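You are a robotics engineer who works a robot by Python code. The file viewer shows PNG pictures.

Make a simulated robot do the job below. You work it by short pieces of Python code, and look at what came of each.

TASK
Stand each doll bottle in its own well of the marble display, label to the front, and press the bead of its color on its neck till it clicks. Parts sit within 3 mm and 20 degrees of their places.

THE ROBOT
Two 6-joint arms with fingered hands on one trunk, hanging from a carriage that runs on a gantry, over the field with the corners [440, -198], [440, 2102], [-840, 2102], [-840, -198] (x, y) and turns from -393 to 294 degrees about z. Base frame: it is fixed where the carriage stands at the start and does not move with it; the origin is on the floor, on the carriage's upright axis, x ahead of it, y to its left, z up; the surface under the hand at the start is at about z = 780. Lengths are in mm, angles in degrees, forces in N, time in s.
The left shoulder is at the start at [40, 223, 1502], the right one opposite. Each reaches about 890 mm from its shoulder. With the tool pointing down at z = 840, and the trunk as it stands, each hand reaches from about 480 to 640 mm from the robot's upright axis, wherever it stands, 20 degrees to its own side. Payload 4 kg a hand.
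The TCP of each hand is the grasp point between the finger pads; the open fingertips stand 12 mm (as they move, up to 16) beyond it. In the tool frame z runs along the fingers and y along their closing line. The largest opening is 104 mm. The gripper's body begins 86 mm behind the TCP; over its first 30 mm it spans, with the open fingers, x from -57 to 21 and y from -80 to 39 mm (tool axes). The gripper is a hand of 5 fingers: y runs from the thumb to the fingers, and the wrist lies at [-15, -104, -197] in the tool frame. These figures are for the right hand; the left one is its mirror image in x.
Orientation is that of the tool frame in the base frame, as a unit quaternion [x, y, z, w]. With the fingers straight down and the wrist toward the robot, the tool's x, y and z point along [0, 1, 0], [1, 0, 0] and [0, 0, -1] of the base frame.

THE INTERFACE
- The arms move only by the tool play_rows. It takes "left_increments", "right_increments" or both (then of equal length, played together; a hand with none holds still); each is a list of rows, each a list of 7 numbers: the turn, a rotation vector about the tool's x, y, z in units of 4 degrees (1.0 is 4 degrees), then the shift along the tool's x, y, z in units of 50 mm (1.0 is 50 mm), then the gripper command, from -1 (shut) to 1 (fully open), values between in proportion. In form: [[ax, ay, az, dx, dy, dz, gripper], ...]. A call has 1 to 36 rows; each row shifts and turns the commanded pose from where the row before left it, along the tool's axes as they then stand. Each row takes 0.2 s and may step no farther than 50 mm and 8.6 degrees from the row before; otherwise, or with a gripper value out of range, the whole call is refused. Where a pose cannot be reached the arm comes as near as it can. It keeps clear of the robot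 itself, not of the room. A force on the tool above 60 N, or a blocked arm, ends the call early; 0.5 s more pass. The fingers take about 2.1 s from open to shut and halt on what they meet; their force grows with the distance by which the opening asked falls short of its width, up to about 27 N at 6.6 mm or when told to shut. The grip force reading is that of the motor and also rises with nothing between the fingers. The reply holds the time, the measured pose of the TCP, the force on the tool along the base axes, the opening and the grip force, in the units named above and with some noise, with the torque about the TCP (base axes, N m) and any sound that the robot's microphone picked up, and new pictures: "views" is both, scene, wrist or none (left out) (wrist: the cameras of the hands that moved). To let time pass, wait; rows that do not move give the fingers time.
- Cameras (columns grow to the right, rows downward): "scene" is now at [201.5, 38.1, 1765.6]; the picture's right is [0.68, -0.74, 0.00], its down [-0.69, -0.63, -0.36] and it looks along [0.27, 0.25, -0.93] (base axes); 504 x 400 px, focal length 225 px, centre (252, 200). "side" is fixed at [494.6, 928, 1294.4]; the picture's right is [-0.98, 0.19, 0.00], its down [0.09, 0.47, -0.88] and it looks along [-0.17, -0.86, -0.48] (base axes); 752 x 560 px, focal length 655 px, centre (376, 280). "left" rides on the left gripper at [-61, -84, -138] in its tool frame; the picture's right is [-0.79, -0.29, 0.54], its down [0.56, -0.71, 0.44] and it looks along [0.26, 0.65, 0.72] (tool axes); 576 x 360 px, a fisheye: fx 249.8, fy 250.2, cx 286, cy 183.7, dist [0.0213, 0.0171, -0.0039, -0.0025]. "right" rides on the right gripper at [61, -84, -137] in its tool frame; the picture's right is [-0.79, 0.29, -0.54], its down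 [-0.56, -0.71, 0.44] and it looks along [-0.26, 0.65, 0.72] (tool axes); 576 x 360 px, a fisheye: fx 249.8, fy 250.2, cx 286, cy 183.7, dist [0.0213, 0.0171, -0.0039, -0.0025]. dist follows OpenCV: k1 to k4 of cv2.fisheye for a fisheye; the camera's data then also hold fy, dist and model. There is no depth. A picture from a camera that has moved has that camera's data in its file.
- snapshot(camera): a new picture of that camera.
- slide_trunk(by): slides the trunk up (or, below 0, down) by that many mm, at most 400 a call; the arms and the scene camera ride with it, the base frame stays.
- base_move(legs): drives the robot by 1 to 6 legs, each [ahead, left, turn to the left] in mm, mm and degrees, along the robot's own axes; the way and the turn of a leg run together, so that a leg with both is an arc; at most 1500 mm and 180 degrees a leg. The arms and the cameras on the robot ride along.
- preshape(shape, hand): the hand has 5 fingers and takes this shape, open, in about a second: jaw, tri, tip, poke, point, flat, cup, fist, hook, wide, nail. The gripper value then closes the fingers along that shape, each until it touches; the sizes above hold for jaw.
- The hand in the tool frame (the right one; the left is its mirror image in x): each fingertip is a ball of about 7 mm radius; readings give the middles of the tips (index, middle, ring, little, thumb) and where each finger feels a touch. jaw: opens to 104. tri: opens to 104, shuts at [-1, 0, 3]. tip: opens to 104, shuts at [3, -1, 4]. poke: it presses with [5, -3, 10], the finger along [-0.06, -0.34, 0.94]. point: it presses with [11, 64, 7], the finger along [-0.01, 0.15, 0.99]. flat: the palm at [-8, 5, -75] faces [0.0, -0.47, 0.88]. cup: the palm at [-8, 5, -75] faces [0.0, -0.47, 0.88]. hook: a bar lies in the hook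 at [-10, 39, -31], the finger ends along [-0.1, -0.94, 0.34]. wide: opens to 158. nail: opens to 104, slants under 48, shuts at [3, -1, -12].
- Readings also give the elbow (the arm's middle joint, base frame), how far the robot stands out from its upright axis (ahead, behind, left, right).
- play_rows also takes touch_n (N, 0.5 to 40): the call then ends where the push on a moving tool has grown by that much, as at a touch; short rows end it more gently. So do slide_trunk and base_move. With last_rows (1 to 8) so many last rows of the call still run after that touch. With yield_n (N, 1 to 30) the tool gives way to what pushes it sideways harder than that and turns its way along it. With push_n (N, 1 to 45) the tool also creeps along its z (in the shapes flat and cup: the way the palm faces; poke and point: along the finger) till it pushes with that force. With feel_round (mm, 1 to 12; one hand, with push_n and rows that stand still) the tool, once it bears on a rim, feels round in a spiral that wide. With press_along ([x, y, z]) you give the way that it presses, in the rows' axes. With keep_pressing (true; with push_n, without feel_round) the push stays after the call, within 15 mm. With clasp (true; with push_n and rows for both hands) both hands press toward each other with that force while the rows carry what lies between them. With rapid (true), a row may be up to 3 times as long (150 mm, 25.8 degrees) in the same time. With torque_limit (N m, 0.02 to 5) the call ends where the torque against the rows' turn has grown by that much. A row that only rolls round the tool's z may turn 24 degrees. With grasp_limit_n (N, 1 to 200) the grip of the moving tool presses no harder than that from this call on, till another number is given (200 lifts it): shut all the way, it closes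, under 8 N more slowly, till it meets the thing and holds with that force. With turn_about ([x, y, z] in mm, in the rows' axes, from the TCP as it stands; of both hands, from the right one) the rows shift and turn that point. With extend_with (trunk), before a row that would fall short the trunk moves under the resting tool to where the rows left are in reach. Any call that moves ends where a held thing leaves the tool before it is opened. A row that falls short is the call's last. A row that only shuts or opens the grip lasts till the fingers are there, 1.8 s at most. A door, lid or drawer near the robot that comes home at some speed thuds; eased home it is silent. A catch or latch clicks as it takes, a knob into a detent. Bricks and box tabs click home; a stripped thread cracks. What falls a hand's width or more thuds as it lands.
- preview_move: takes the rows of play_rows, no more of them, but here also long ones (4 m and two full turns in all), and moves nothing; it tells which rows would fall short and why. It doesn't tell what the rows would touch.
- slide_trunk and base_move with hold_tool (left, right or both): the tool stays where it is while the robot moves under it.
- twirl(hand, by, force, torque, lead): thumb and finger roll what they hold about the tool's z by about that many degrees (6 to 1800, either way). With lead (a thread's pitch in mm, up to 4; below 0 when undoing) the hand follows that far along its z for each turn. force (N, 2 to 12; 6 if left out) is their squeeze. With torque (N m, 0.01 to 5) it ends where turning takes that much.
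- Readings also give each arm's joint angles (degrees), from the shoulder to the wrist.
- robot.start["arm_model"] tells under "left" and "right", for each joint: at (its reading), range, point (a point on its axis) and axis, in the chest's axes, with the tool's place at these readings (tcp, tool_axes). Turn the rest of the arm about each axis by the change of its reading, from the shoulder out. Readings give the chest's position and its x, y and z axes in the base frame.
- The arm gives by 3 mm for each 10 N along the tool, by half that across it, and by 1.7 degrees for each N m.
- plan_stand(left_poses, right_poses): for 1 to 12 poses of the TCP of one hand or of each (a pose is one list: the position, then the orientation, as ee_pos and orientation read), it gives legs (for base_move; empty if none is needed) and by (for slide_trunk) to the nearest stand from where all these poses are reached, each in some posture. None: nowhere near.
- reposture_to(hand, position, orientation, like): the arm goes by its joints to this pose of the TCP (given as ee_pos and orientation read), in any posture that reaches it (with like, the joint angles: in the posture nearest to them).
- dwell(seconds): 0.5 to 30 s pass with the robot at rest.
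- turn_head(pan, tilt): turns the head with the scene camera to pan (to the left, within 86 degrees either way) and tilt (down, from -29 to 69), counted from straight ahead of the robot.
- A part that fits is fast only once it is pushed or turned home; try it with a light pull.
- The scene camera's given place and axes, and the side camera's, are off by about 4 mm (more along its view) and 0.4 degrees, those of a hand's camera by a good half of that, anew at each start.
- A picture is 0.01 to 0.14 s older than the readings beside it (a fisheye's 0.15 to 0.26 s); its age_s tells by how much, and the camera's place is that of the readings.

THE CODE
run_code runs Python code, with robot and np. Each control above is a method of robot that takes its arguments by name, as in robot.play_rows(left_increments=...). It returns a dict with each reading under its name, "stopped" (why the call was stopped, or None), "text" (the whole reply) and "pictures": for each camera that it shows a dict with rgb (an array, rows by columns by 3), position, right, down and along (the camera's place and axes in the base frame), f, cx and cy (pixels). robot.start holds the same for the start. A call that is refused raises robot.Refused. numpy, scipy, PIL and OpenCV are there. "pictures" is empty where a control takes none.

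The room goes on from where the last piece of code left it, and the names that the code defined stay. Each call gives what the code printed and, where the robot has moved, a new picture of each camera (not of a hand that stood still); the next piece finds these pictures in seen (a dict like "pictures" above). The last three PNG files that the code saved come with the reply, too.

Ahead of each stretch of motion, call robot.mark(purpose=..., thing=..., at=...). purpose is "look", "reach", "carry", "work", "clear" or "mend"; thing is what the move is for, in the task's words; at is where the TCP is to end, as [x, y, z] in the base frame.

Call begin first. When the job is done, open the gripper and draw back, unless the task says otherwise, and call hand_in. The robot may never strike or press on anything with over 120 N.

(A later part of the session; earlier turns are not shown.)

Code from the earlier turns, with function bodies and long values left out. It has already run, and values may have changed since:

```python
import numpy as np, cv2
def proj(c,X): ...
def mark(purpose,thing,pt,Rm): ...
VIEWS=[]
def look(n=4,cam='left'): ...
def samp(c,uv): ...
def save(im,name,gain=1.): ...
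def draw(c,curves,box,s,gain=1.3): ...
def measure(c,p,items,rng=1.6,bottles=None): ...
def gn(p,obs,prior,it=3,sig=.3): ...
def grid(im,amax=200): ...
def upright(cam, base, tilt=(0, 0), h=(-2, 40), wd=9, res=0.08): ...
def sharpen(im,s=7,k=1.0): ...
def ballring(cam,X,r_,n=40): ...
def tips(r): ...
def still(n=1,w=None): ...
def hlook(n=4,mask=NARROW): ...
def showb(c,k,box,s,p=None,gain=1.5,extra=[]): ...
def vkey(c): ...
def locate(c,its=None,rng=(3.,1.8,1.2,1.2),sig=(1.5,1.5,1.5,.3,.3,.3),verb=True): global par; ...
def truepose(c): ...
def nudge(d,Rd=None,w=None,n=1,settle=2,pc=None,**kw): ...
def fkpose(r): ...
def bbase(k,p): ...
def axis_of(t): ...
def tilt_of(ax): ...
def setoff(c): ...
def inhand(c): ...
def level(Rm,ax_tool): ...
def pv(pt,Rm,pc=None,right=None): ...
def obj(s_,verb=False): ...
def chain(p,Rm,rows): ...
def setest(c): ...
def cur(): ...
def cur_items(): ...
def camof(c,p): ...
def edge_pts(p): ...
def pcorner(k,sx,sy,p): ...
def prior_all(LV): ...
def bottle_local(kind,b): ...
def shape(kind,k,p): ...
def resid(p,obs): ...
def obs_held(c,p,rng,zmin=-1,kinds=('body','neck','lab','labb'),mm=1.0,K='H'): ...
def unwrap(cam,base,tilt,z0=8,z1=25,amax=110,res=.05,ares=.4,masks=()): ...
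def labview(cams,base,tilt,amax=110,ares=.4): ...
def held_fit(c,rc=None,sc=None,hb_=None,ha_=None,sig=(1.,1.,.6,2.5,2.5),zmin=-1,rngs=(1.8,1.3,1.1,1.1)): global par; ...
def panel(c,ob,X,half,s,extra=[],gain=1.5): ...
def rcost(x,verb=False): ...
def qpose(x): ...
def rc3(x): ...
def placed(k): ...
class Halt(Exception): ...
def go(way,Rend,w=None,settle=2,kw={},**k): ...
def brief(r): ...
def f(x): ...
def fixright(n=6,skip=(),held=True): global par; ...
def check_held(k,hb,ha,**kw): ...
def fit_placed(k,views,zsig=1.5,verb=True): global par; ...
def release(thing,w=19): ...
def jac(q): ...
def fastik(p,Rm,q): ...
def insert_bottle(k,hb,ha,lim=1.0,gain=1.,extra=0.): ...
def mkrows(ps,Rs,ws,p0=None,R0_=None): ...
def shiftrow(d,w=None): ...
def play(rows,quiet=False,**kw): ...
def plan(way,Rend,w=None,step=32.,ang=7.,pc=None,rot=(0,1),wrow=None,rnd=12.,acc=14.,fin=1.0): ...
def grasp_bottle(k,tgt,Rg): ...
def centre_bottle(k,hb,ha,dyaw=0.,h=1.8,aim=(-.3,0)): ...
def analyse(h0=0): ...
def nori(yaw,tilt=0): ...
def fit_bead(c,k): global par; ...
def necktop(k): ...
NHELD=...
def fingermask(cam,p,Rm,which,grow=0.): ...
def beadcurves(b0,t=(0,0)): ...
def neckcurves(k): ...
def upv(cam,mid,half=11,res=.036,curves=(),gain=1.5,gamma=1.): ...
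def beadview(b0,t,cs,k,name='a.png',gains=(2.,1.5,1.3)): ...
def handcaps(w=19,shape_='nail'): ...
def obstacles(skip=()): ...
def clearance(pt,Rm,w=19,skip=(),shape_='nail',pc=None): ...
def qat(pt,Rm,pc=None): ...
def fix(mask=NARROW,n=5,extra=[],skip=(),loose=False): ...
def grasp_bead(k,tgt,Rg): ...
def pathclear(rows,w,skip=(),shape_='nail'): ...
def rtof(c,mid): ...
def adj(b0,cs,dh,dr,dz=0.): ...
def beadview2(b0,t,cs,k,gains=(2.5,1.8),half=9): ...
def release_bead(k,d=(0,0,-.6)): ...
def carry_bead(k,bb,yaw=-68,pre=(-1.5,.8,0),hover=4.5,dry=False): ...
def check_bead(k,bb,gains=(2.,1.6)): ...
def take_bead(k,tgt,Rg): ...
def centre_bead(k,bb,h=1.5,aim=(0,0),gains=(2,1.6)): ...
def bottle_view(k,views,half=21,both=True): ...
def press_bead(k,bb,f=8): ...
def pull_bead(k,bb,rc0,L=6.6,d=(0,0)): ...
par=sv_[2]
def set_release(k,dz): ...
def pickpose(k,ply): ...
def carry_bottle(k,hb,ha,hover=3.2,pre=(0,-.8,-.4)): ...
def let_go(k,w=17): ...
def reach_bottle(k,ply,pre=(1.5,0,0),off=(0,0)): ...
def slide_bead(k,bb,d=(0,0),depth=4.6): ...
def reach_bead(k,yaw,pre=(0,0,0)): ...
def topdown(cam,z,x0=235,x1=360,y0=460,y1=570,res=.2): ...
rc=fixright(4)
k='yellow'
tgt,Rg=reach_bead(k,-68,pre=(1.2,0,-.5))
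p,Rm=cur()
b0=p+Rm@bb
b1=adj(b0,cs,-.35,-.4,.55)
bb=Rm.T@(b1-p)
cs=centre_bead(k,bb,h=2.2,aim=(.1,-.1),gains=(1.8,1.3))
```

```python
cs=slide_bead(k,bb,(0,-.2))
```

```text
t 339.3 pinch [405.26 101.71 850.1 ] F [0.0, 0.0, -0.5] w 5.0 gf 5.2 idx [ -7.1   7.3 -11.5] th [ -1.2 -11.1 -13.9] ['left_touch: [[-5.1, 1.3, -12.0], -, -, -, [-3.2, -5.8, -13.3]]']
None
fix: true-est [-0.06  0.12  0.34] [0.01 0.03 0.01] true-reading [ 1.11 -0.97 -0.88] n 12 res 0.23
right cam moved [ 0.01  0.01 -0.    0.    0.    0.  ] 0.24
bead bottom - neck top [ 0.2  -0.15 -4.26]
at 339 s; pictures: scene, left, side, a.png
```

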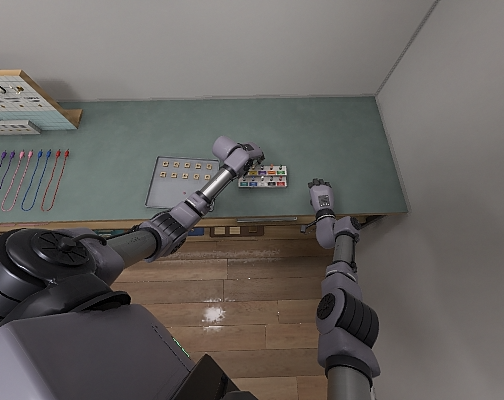

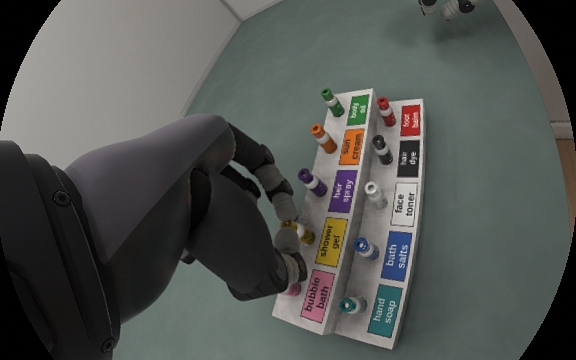

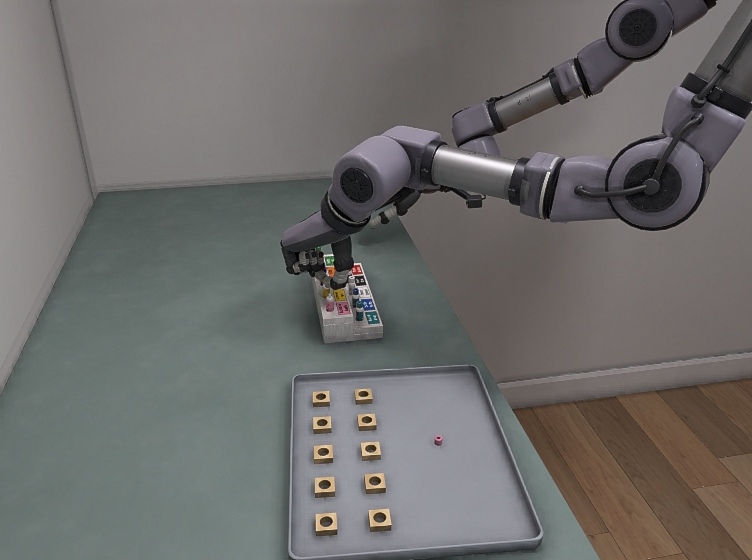

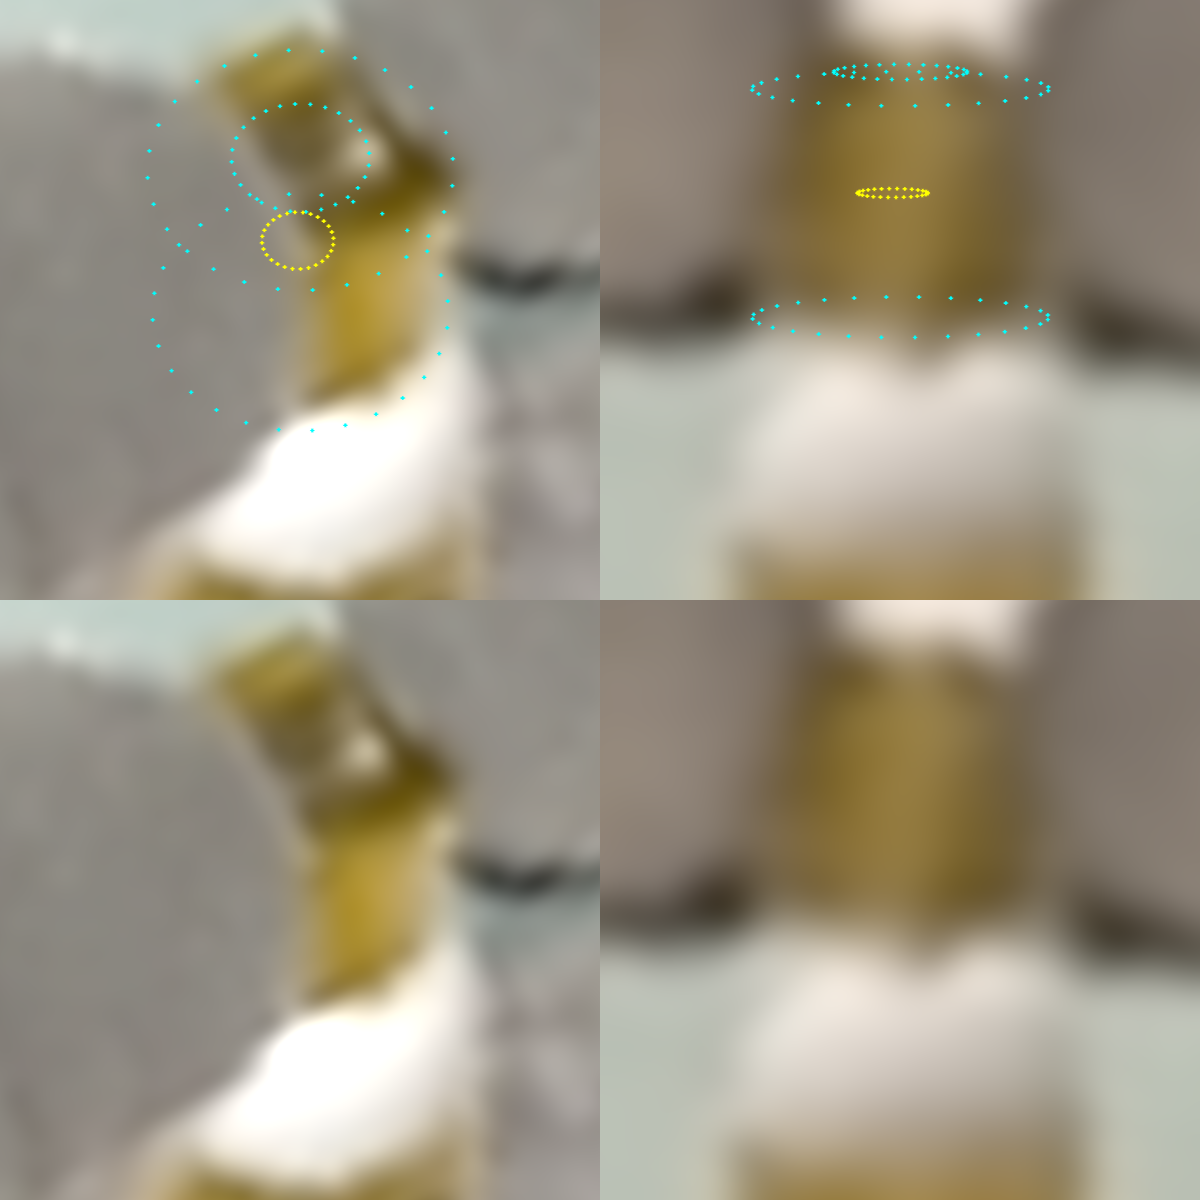

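```python
*cs,ok=press_bead(k,bb,5)
if ok: cs2=pull_bead(k,bb,cs[1],L=5.)
```

```text
t 340.6 pinch [406.73 100.63 847.19] F [-1.0, 0.9, 4.5] w 4.0 gf 10.2 idx [ -5.8   6.3 -12. ] th [  0.4 -11.5 -14.1] ['left_mean force: [-0.95, 0.28, 3.74]', 'left_touch: [[-6.0, 1.8, -11.9], -, -, -, [-1.5, -5.2, -10.8]]']
[] None
fix: true-est [ 0.16 -0.64  0.43] [-0.05 -0.19 -0.  ] true-reading [ 0.36 -0.44  0.43] n 11 res 0.24
right cam moved [ 0.01  0.03  0.08 -0.   -0.    0.  ] 0.23
bead bottom - neck top [ 0.94 -0.72 -5.87]
at 341 s; pictures: scene, side, a.png
```

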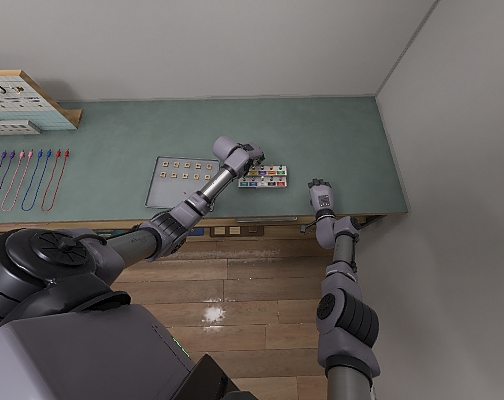

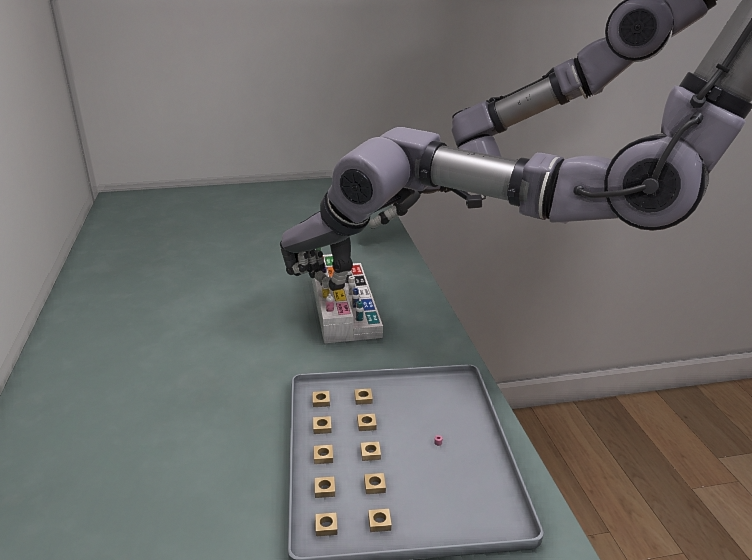

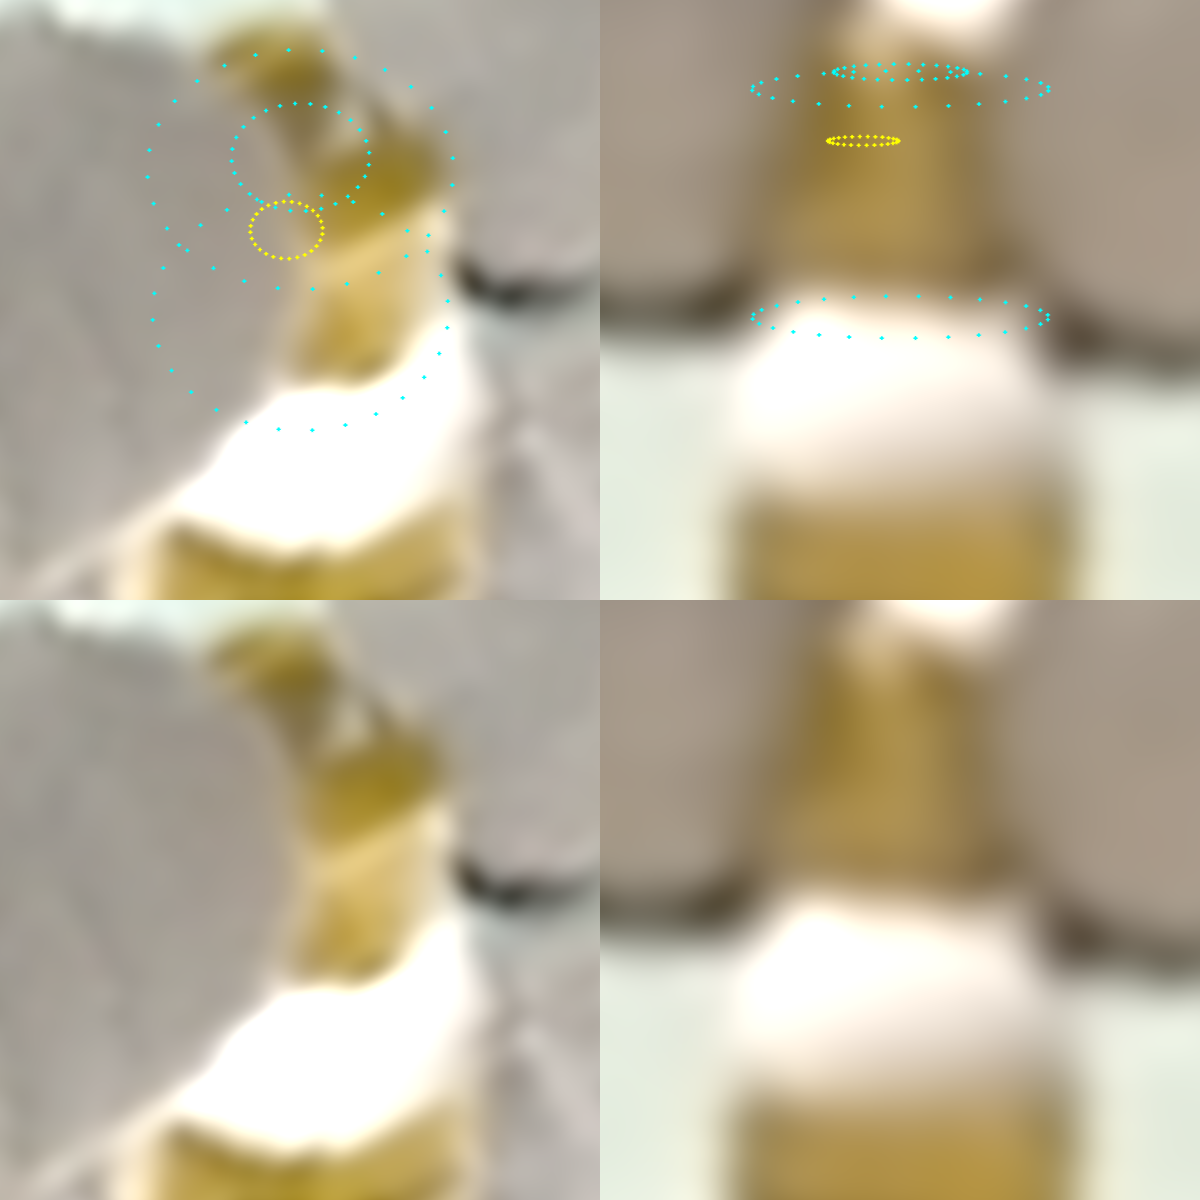

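```python
*cs,ok=press_bead(k,bb,9)
if ok: cs2=pull_bead(k,bb,cs[1],L=6.8)
```

```text
t 341.8 pinch [407.14 100.37 846.89] F [-1.8, 1.6, 8.2] w 4.9 gf 10.5 idx [ -6.3   5.4 -13.1] th [  0.4 -11.5 -14.1] ['left_mean force: [-2.3, 1.4, 8.05]', 'left_touch: [[-4.6, 1.7, -10.8], -, -, -, [-2.2, -5.6, -10.5]]']
[] None
fix: true-est [ 0.25 -0.71  0.26] [-0.15  0.02 -0.  ] true-reading [ 0.45 -0.51  0.26] n 12 res 0.22
right cam moved [ 0.08 -0.04  0.09  0.01 -0.   -0.  ] 0.2
bead bottom - neck top [ 1.43 -1.07 -6.34]
at 342 s; pictures: scene, side, a.png
```

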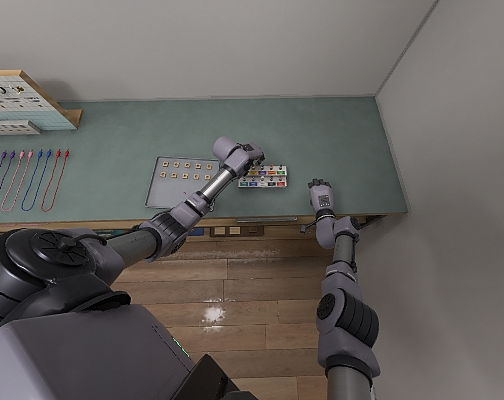

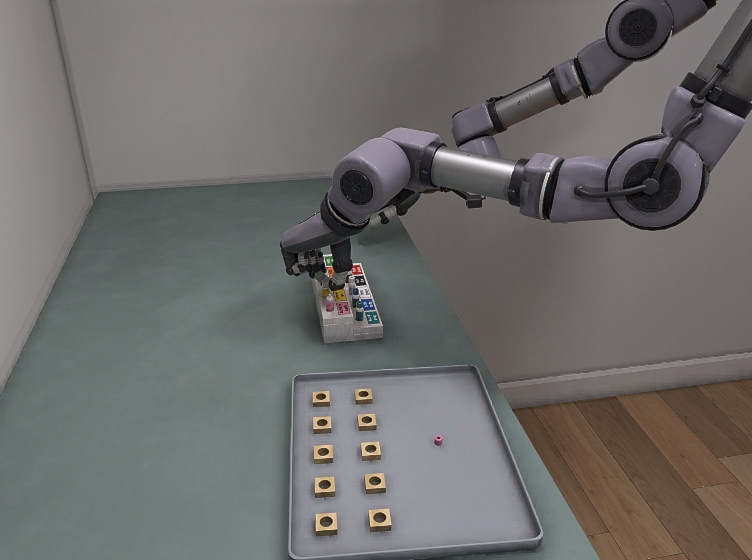

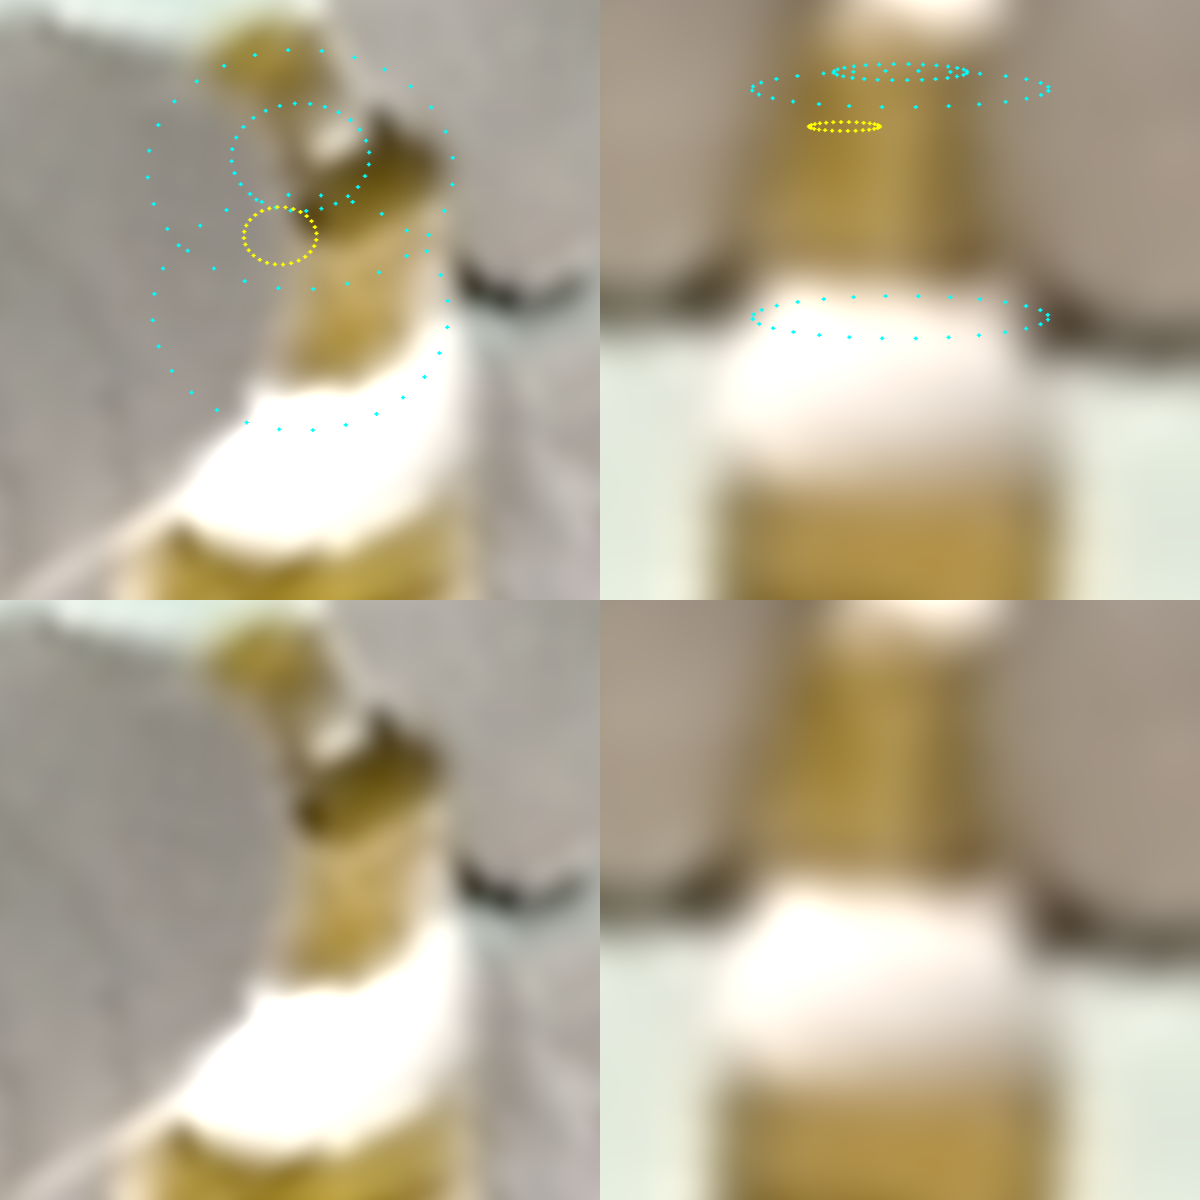

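```python
mark("work",k+" bead",necktop(k)+[0,0,2.],cur()[1])
r=play([shiftrow((-.8,.55,0))]*2+still(3))
c=fix(NHELD,5); rc=fixright(5); p,Rm=cur(); b0=p+Rm@bb; print('bead bottom - neck top',b0-necktop(k))
beadview2(b0,(0,0),(c,rc),k,gains=(1.8,1.2)); cs=[c,rc]
```

```text
t 343.1 pinch [406.54 100.87 846.79] F [-0.7, -0.5, 7.7] w 4.9 gf 9.4 idx [ -6.3   5.4 -13.1] th [  0.4 -11.5 -14.1] ['left_mean force: [-1.07, -0.3, 7.56]', 'left_touch: [[-5.5, 2.8, -10.6], -, -, -, [-1.9, -6.5, -11.2]]']
fix: true-est [ 1.06 -0.5  -0.25] [-0.1  0.   0. ] true-reading [ 0.51 -0.41  0.11] n 13 res 0.25
right cam moved [ 0.16 -0.24  0.15  0.   -0.01  0.  ] 0.27
bead bottom - neck top [ 0.89 -0.47 -6.59]
at 343 s; pictures: scene, side, a.png
```

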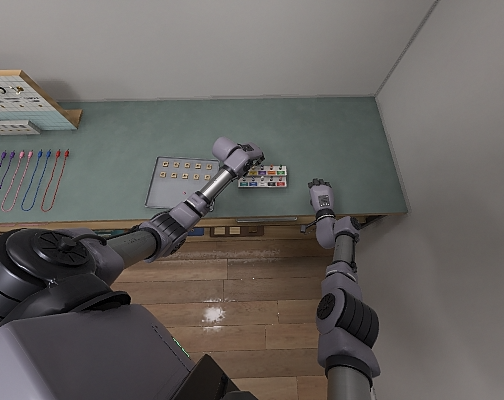

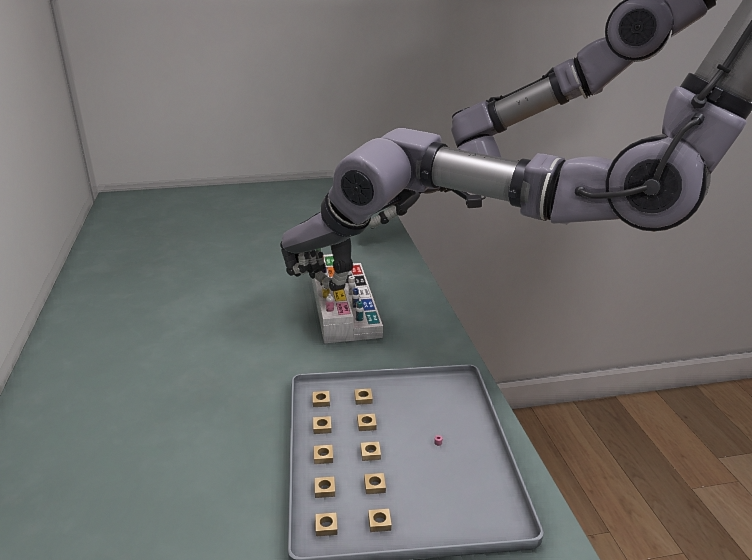

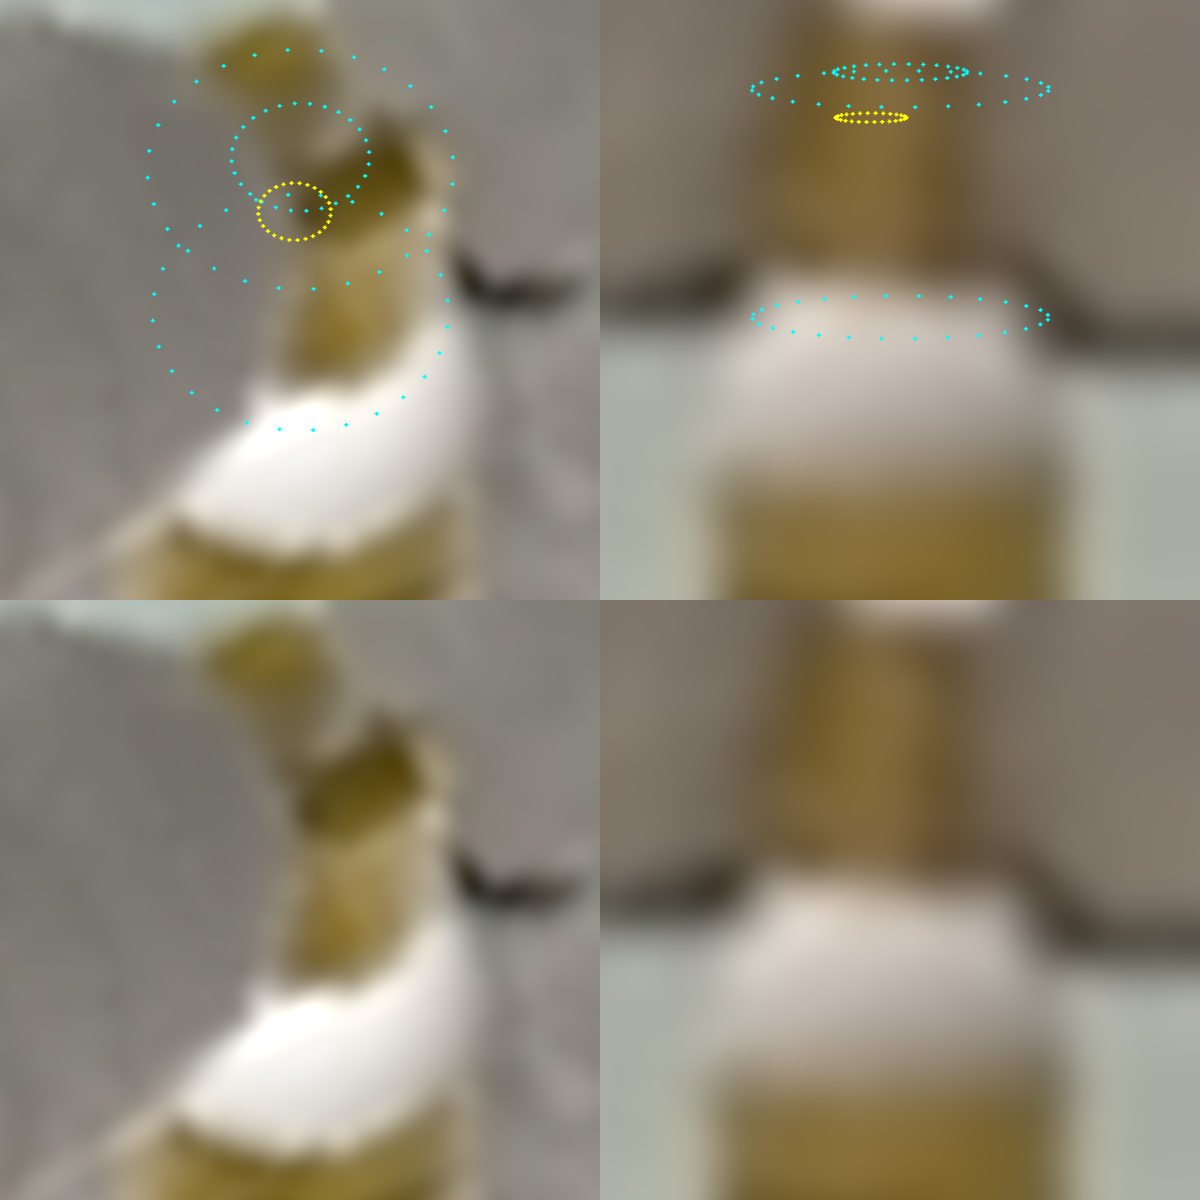

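```python
print([ (i,[l for l in v['r']['text'].split('\n') if 'heard' in l]) for i,v in enumerate(VIEWS) if 'r' in v and 'heard' in v['r']['text']])
HEARD=[]
def avg(cam,n=8):
    ims=[];pos=[];ax=[]
    for i in range(n):
        r=robot.snapshot(camera=cam)
        if 'heard' in r['text']: HEARD.append((r.get('clock'),[l for l in r['text'].split('\n') if 'heard' in l])); print('snapshot',HEARD[-1])
        p=r['pictures'][cam]
        ims.append(p['rgb'].astype(float)); pos.append(p['position']); ax.append([p['right'],p['down'],p['along']])
    q=dict(p); q['rgb']=np.mean(ims,0); q['position']=np.mean(pos,0)
    a=np.mean(ax,0); q['right'],q['down'],q['along']=a
    q['sd']=np.std(pos,0); q['r']=r
    return q
print(VIEWS[-1]['r']['text'][:600])
r=play([shiftrow((.7,-.5,2.6)),shiftrow((.6,-.4,2.4)),shiftrow((0,0,2.2))]+still(3))
c=fix(NHELD,5); rc=fixright(5,skip=[k]); p,Rm=cur(); b0=p+Rm@bb; print('bead bottom - neck top',b0-necktop(k))
save(bottle_view(k,[cs[1],rc]),'b.png'); beadview2(b0,(0,0),(c,rc),k,gains=(1.8,1.2))
```

```text
[]
taken
t 344.4 pinch [405.14  99.86 851.09] F [-1.0, -0.1, -0.2] w 3.3 gf 10.5 idx [ -6.    6.6 -11.4] th [ -1.4 -11.  -13.2] ['left_mean force: [-0.23, 0.17, 0.06]', 'left_touch: [[-4.9, 1.3, -11.3], -, -, -, [-2.0, -6.4, -13.3]]', 'heard: snap']
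fix: true-est [-2.51  0.84 -3.66] [ 0.08  0.13 -0.04] true-reading [ 0.7   0.52 -0.65] n 11 res 0.25
right cam moved [-0.14  0.16 -0.13  0.    0.01  0.  ] 0.23
bead bottom - neck top [-0.31 -0.53 -3.04]
at 345 s; pictures: scene, left, side, b.png, a.png
```

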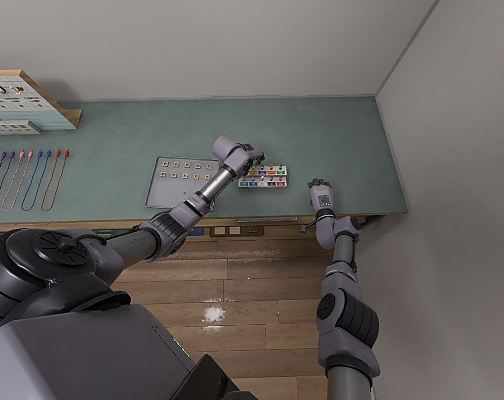

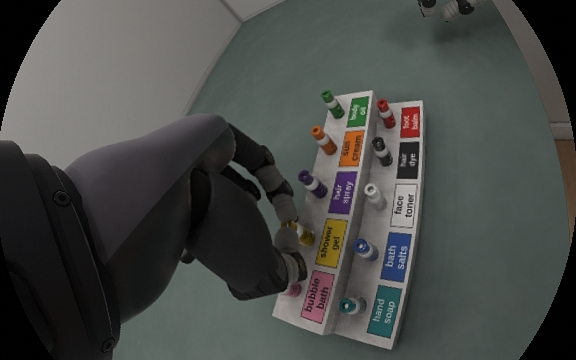

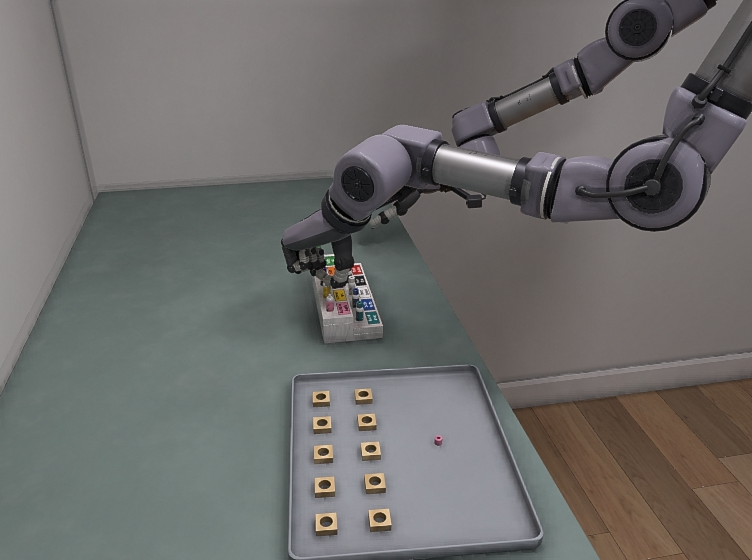

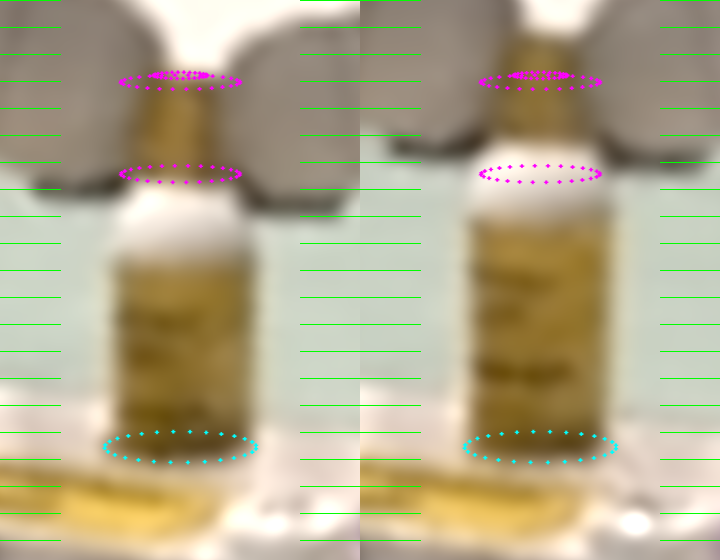

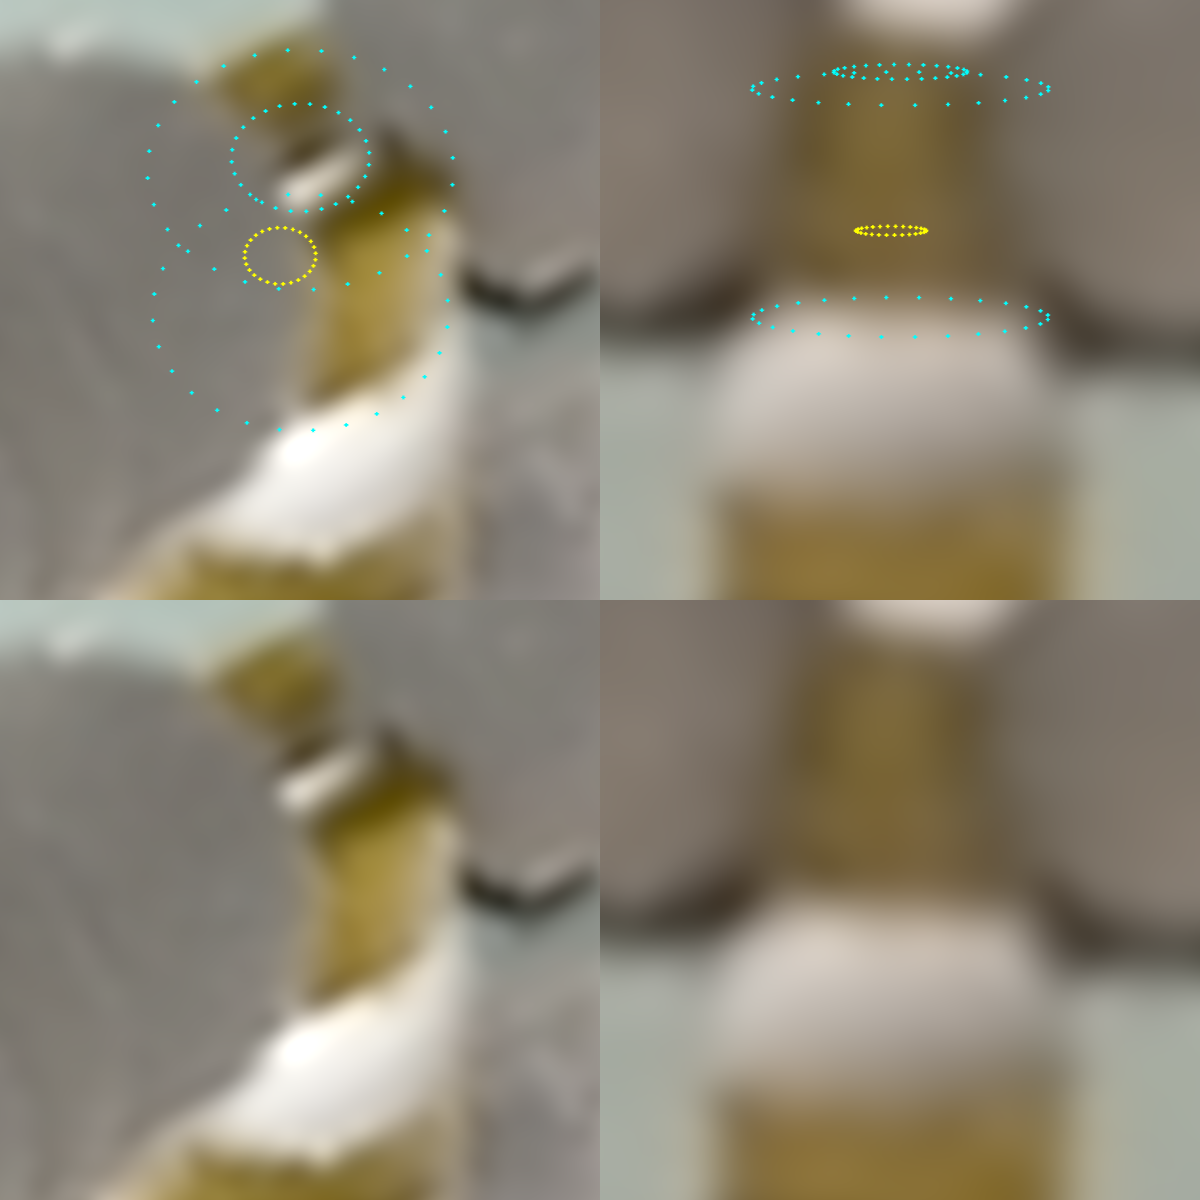

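```python
release_bead(k,(.2,.2,-3.0))
rc=fixright(4); save(bottle_view(k,[rc]),'b.png')
k='pink'
tgt,Rg=reach_bead(k,-68,pre=(1.6,.3,-.3))
```

```text
t 346.4 pinch [406.04  99.46 847.09] F [-0.9, 0.3, 0.3] w 14.4 gf 0.1 idx [ -6.7  13.2 -11.8] th [ -0.6 -15.1 -12.8] ['left_mean force: [-0.12, -0.05, 0.1]']
right cam moved [-0.1   0.08 -0.08  0.    0.01 -0.  ] 0.23
clear [(np.float64(7.6), 'yellow top')]
t 349.7 pinch [279.06 351.1  798.18] F [0.2, -0.4, -0.5] w 18.2 gf 0.0 idx [ -7.7  16.2 -12.4] th [  0.2 -17.5 -12.4] ['left_mean force: [0.1, -0.1, -0.22]']
   rows 16 reading-est [-0.91  0.05 -0.24]
fix: true-est [-0.57 -0.41 -0.47] [ 0.17 -0.28  0.07] true-reading [ 0.34 -0.46 -0.22] n 15 res 0.21
pinch - bead [ 0.97 -0.15 15.21]
at 350 s; pictures: scene, left, side, b.png, c.png
```

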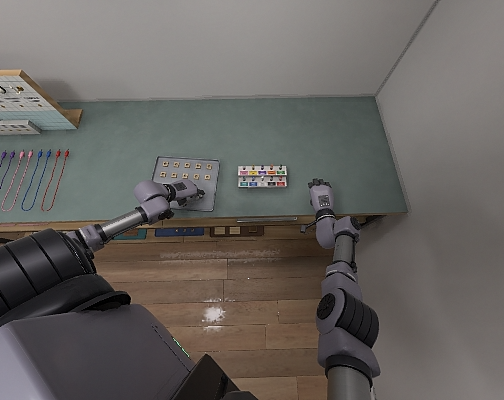

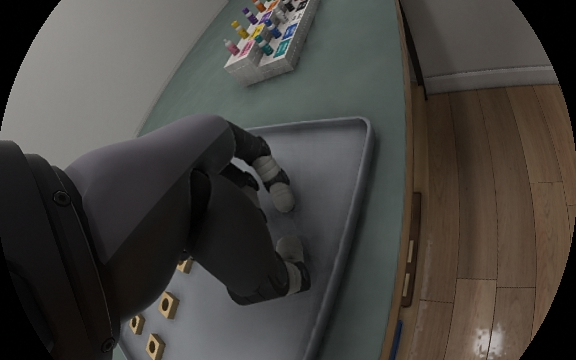

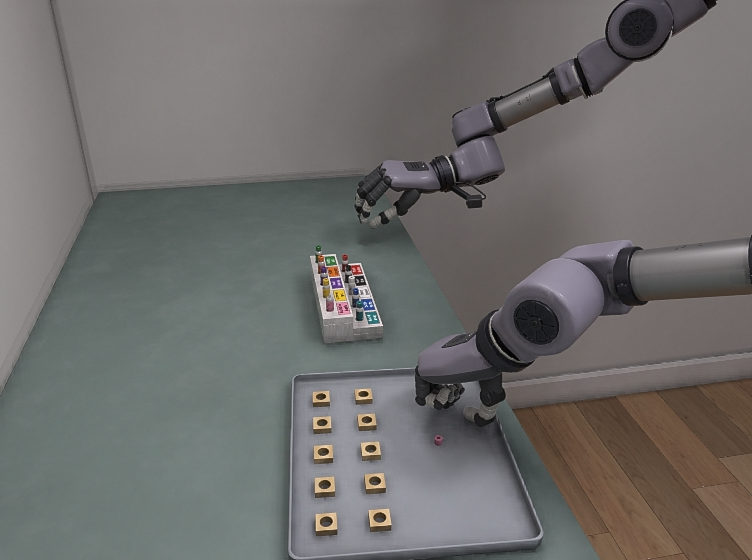

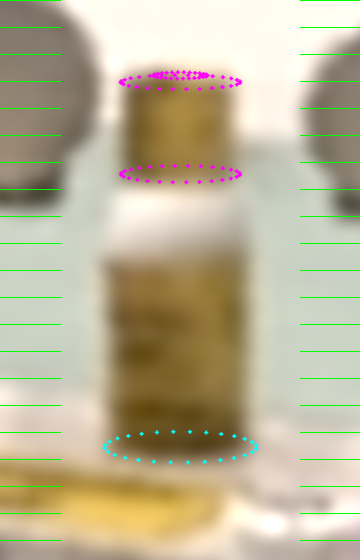

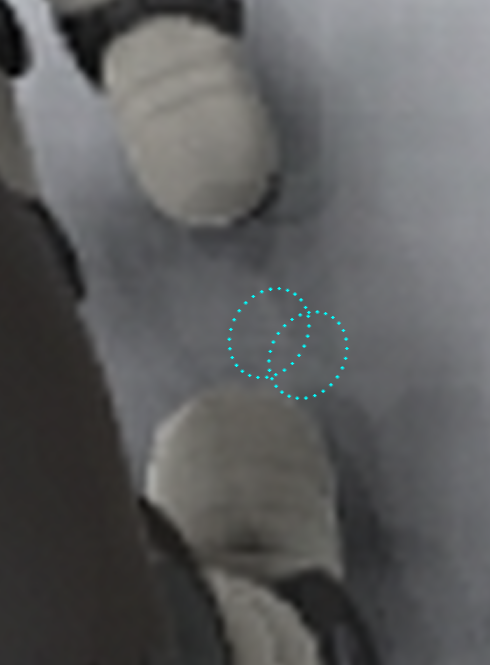

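```python
print(par['b_pink'],par['b_red'])
sc=look(6,'side')
ims=[]; 
for i,v in enumerate(VIEWS):
    if v.get('name')=='side': print(i,v['state']['clock'] if 'clock' in v['state'] else None,end='; ')
print()
def td(cam,z=790.7,x0=240,x1=370,y0=280,y1=460,res=.5):
    Y,X=np.meshgrid(np.arange(y1,y0,-res),np.arange(x1,x0,-res))
    im=samp(cam,proj(cam,np.stack([X,Y,np.full_like(X,z)],-1).reshape(-1,3))).reshape(*X.shape,3)
    o=np.ascontiguousarray(np.clip(im*1.3,0,255).astype(np.uint8))
    for y in range(y0,y1,10): cv2.line(o,(int((y1-y)/res),0),(int((y1-y)/res),8 if y%50 else 20),(255,0,0),1)
    for x in range(x0,x1,10): cv2.line(o,(0,int((x1-x)/res)),(8 if x%50 else 20,int((x1-x)/res)),(255,0,0),1)
    return o
idx=[i for i,v in enumerate(VIEWS) if v.get('name')=='side']
idx=idx[-6:]+[i for i,v in enumerate(VIEWS) if v.get('name')=='left' and 'pose' in v and 85<v['state']['clock']<116 and v['pose'][0][1]>300]
tiles=[]
for i in idx[:15]:
    o=td(camof(VIEWS[i],par)); cv2.putText(o,'%d %s t=%s'%(i,VIEWS[i]['name'],VIEWS[i]['state'].get('clock')),(30,250),0,.6,(255,255,0),2); tiles.append(o)
while len(tiles)%5: tiles.append(tiles[0]*0)
save(np.vstack([np.hstack(tiles[i:i+5]) for i in range(0,len(tiles),5)]),'a.png')
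```

```text
[278.43 350.81] [266.78 386.  ]
1 7.2; 3 7.7; 5 9.2; 7 9.9; 10 12.6; 12 15.9; 14 19.6; 56 89.7; 58 91.9; 60 93.0; 62 94.2; 66 99.2; 69 100.5; 72 102.7; 75 103.9; 78 105.0; 88 123.5; 199 303.7; 231 349.7;
at 350 s; pictures: a.png
```

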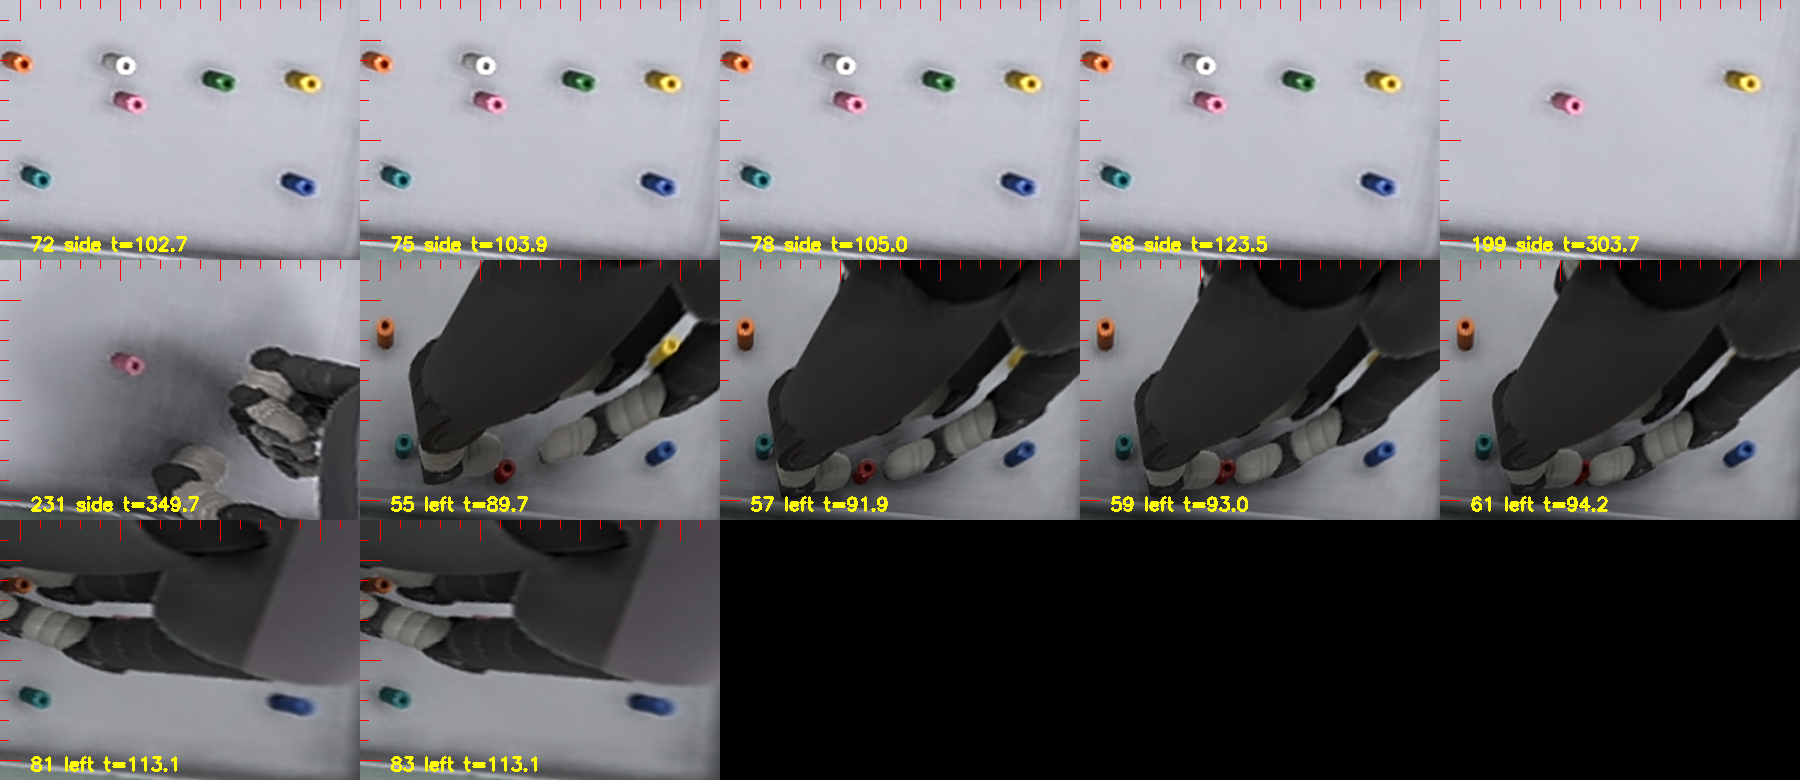

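```python
tiles=[]
for i in [1,5,10,14,56,58,60,62,66,69]:
    o=td(camof(VIEWS[i],par)); cv2.putText(o,'%d %s t=%s'%(i,VIEWS[i]['name'],VIEWS[i]['state'].get('clock')),(30,250),0,.6,(255,255,0),2); tiles.append(o)
save(np.vstack([np.hstack(tiles[i:i+5]) for i in range(0,len(tiles),5)]),'a.png')
OLDPINK=par['b_pink'].copy(); par['b_pink']=np.array([318.,391.])
cand=[]
for i,v in enumerate(VIEWS):
    if v.get('name')=='left' and 'pose' in v and v['state']['clock']>190:
        cam=camof(v,par); X=np.r_[par['b_pink'],787]; uv=proj(cam,X)[0]; D=np.linalg.norm(cam['position']-X)
        if D<230 and 315<uv[0]<560 and 15<uv[1]<345: cand.append((i,round(D),np.round(uv).tolist()))
print(cand)
for g_ in (2.,1.3,1.):
    ob=[]
    for i,_,_ in cand: ob+=measure(VIEWS[i],par,[('bead','pink')],g_,bottles=[])
    par,sv,e=gn(par,ob,{'b_pink':(np.array([318.,391.]),3.)}); print(par['b_pink'],len(ob),e)
ims=[]
for i,_,uv in cand[:6]:
    u=np.array(uv).astype(int); ims.append(draw(camof(VIEWS[i],par),[shape('bead','pink',par)],np.array((u[0]-15,u[1]-15,u[0]+15,u[1]+15)),10,1.5))
save(np.hstack(ims),'c.png')
```

```text
[(132, 210, [467.0, 75.0]), (158, 167, [416.0, 216.0]), (167, 177, [482.0, 167.0]), (176, 204, [325.0, 304.0]), (188, 187, [319.0, 153.0]), (189, 180, [317.0, 146.0])]
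[316.98 391.43] 5 0.2032922116172487
[316.98 391.55] 5 0.2096950464117988
[316.98 391.54] 5 0.18716446052546923
at 350 s; pictures: a.png, c.png
```

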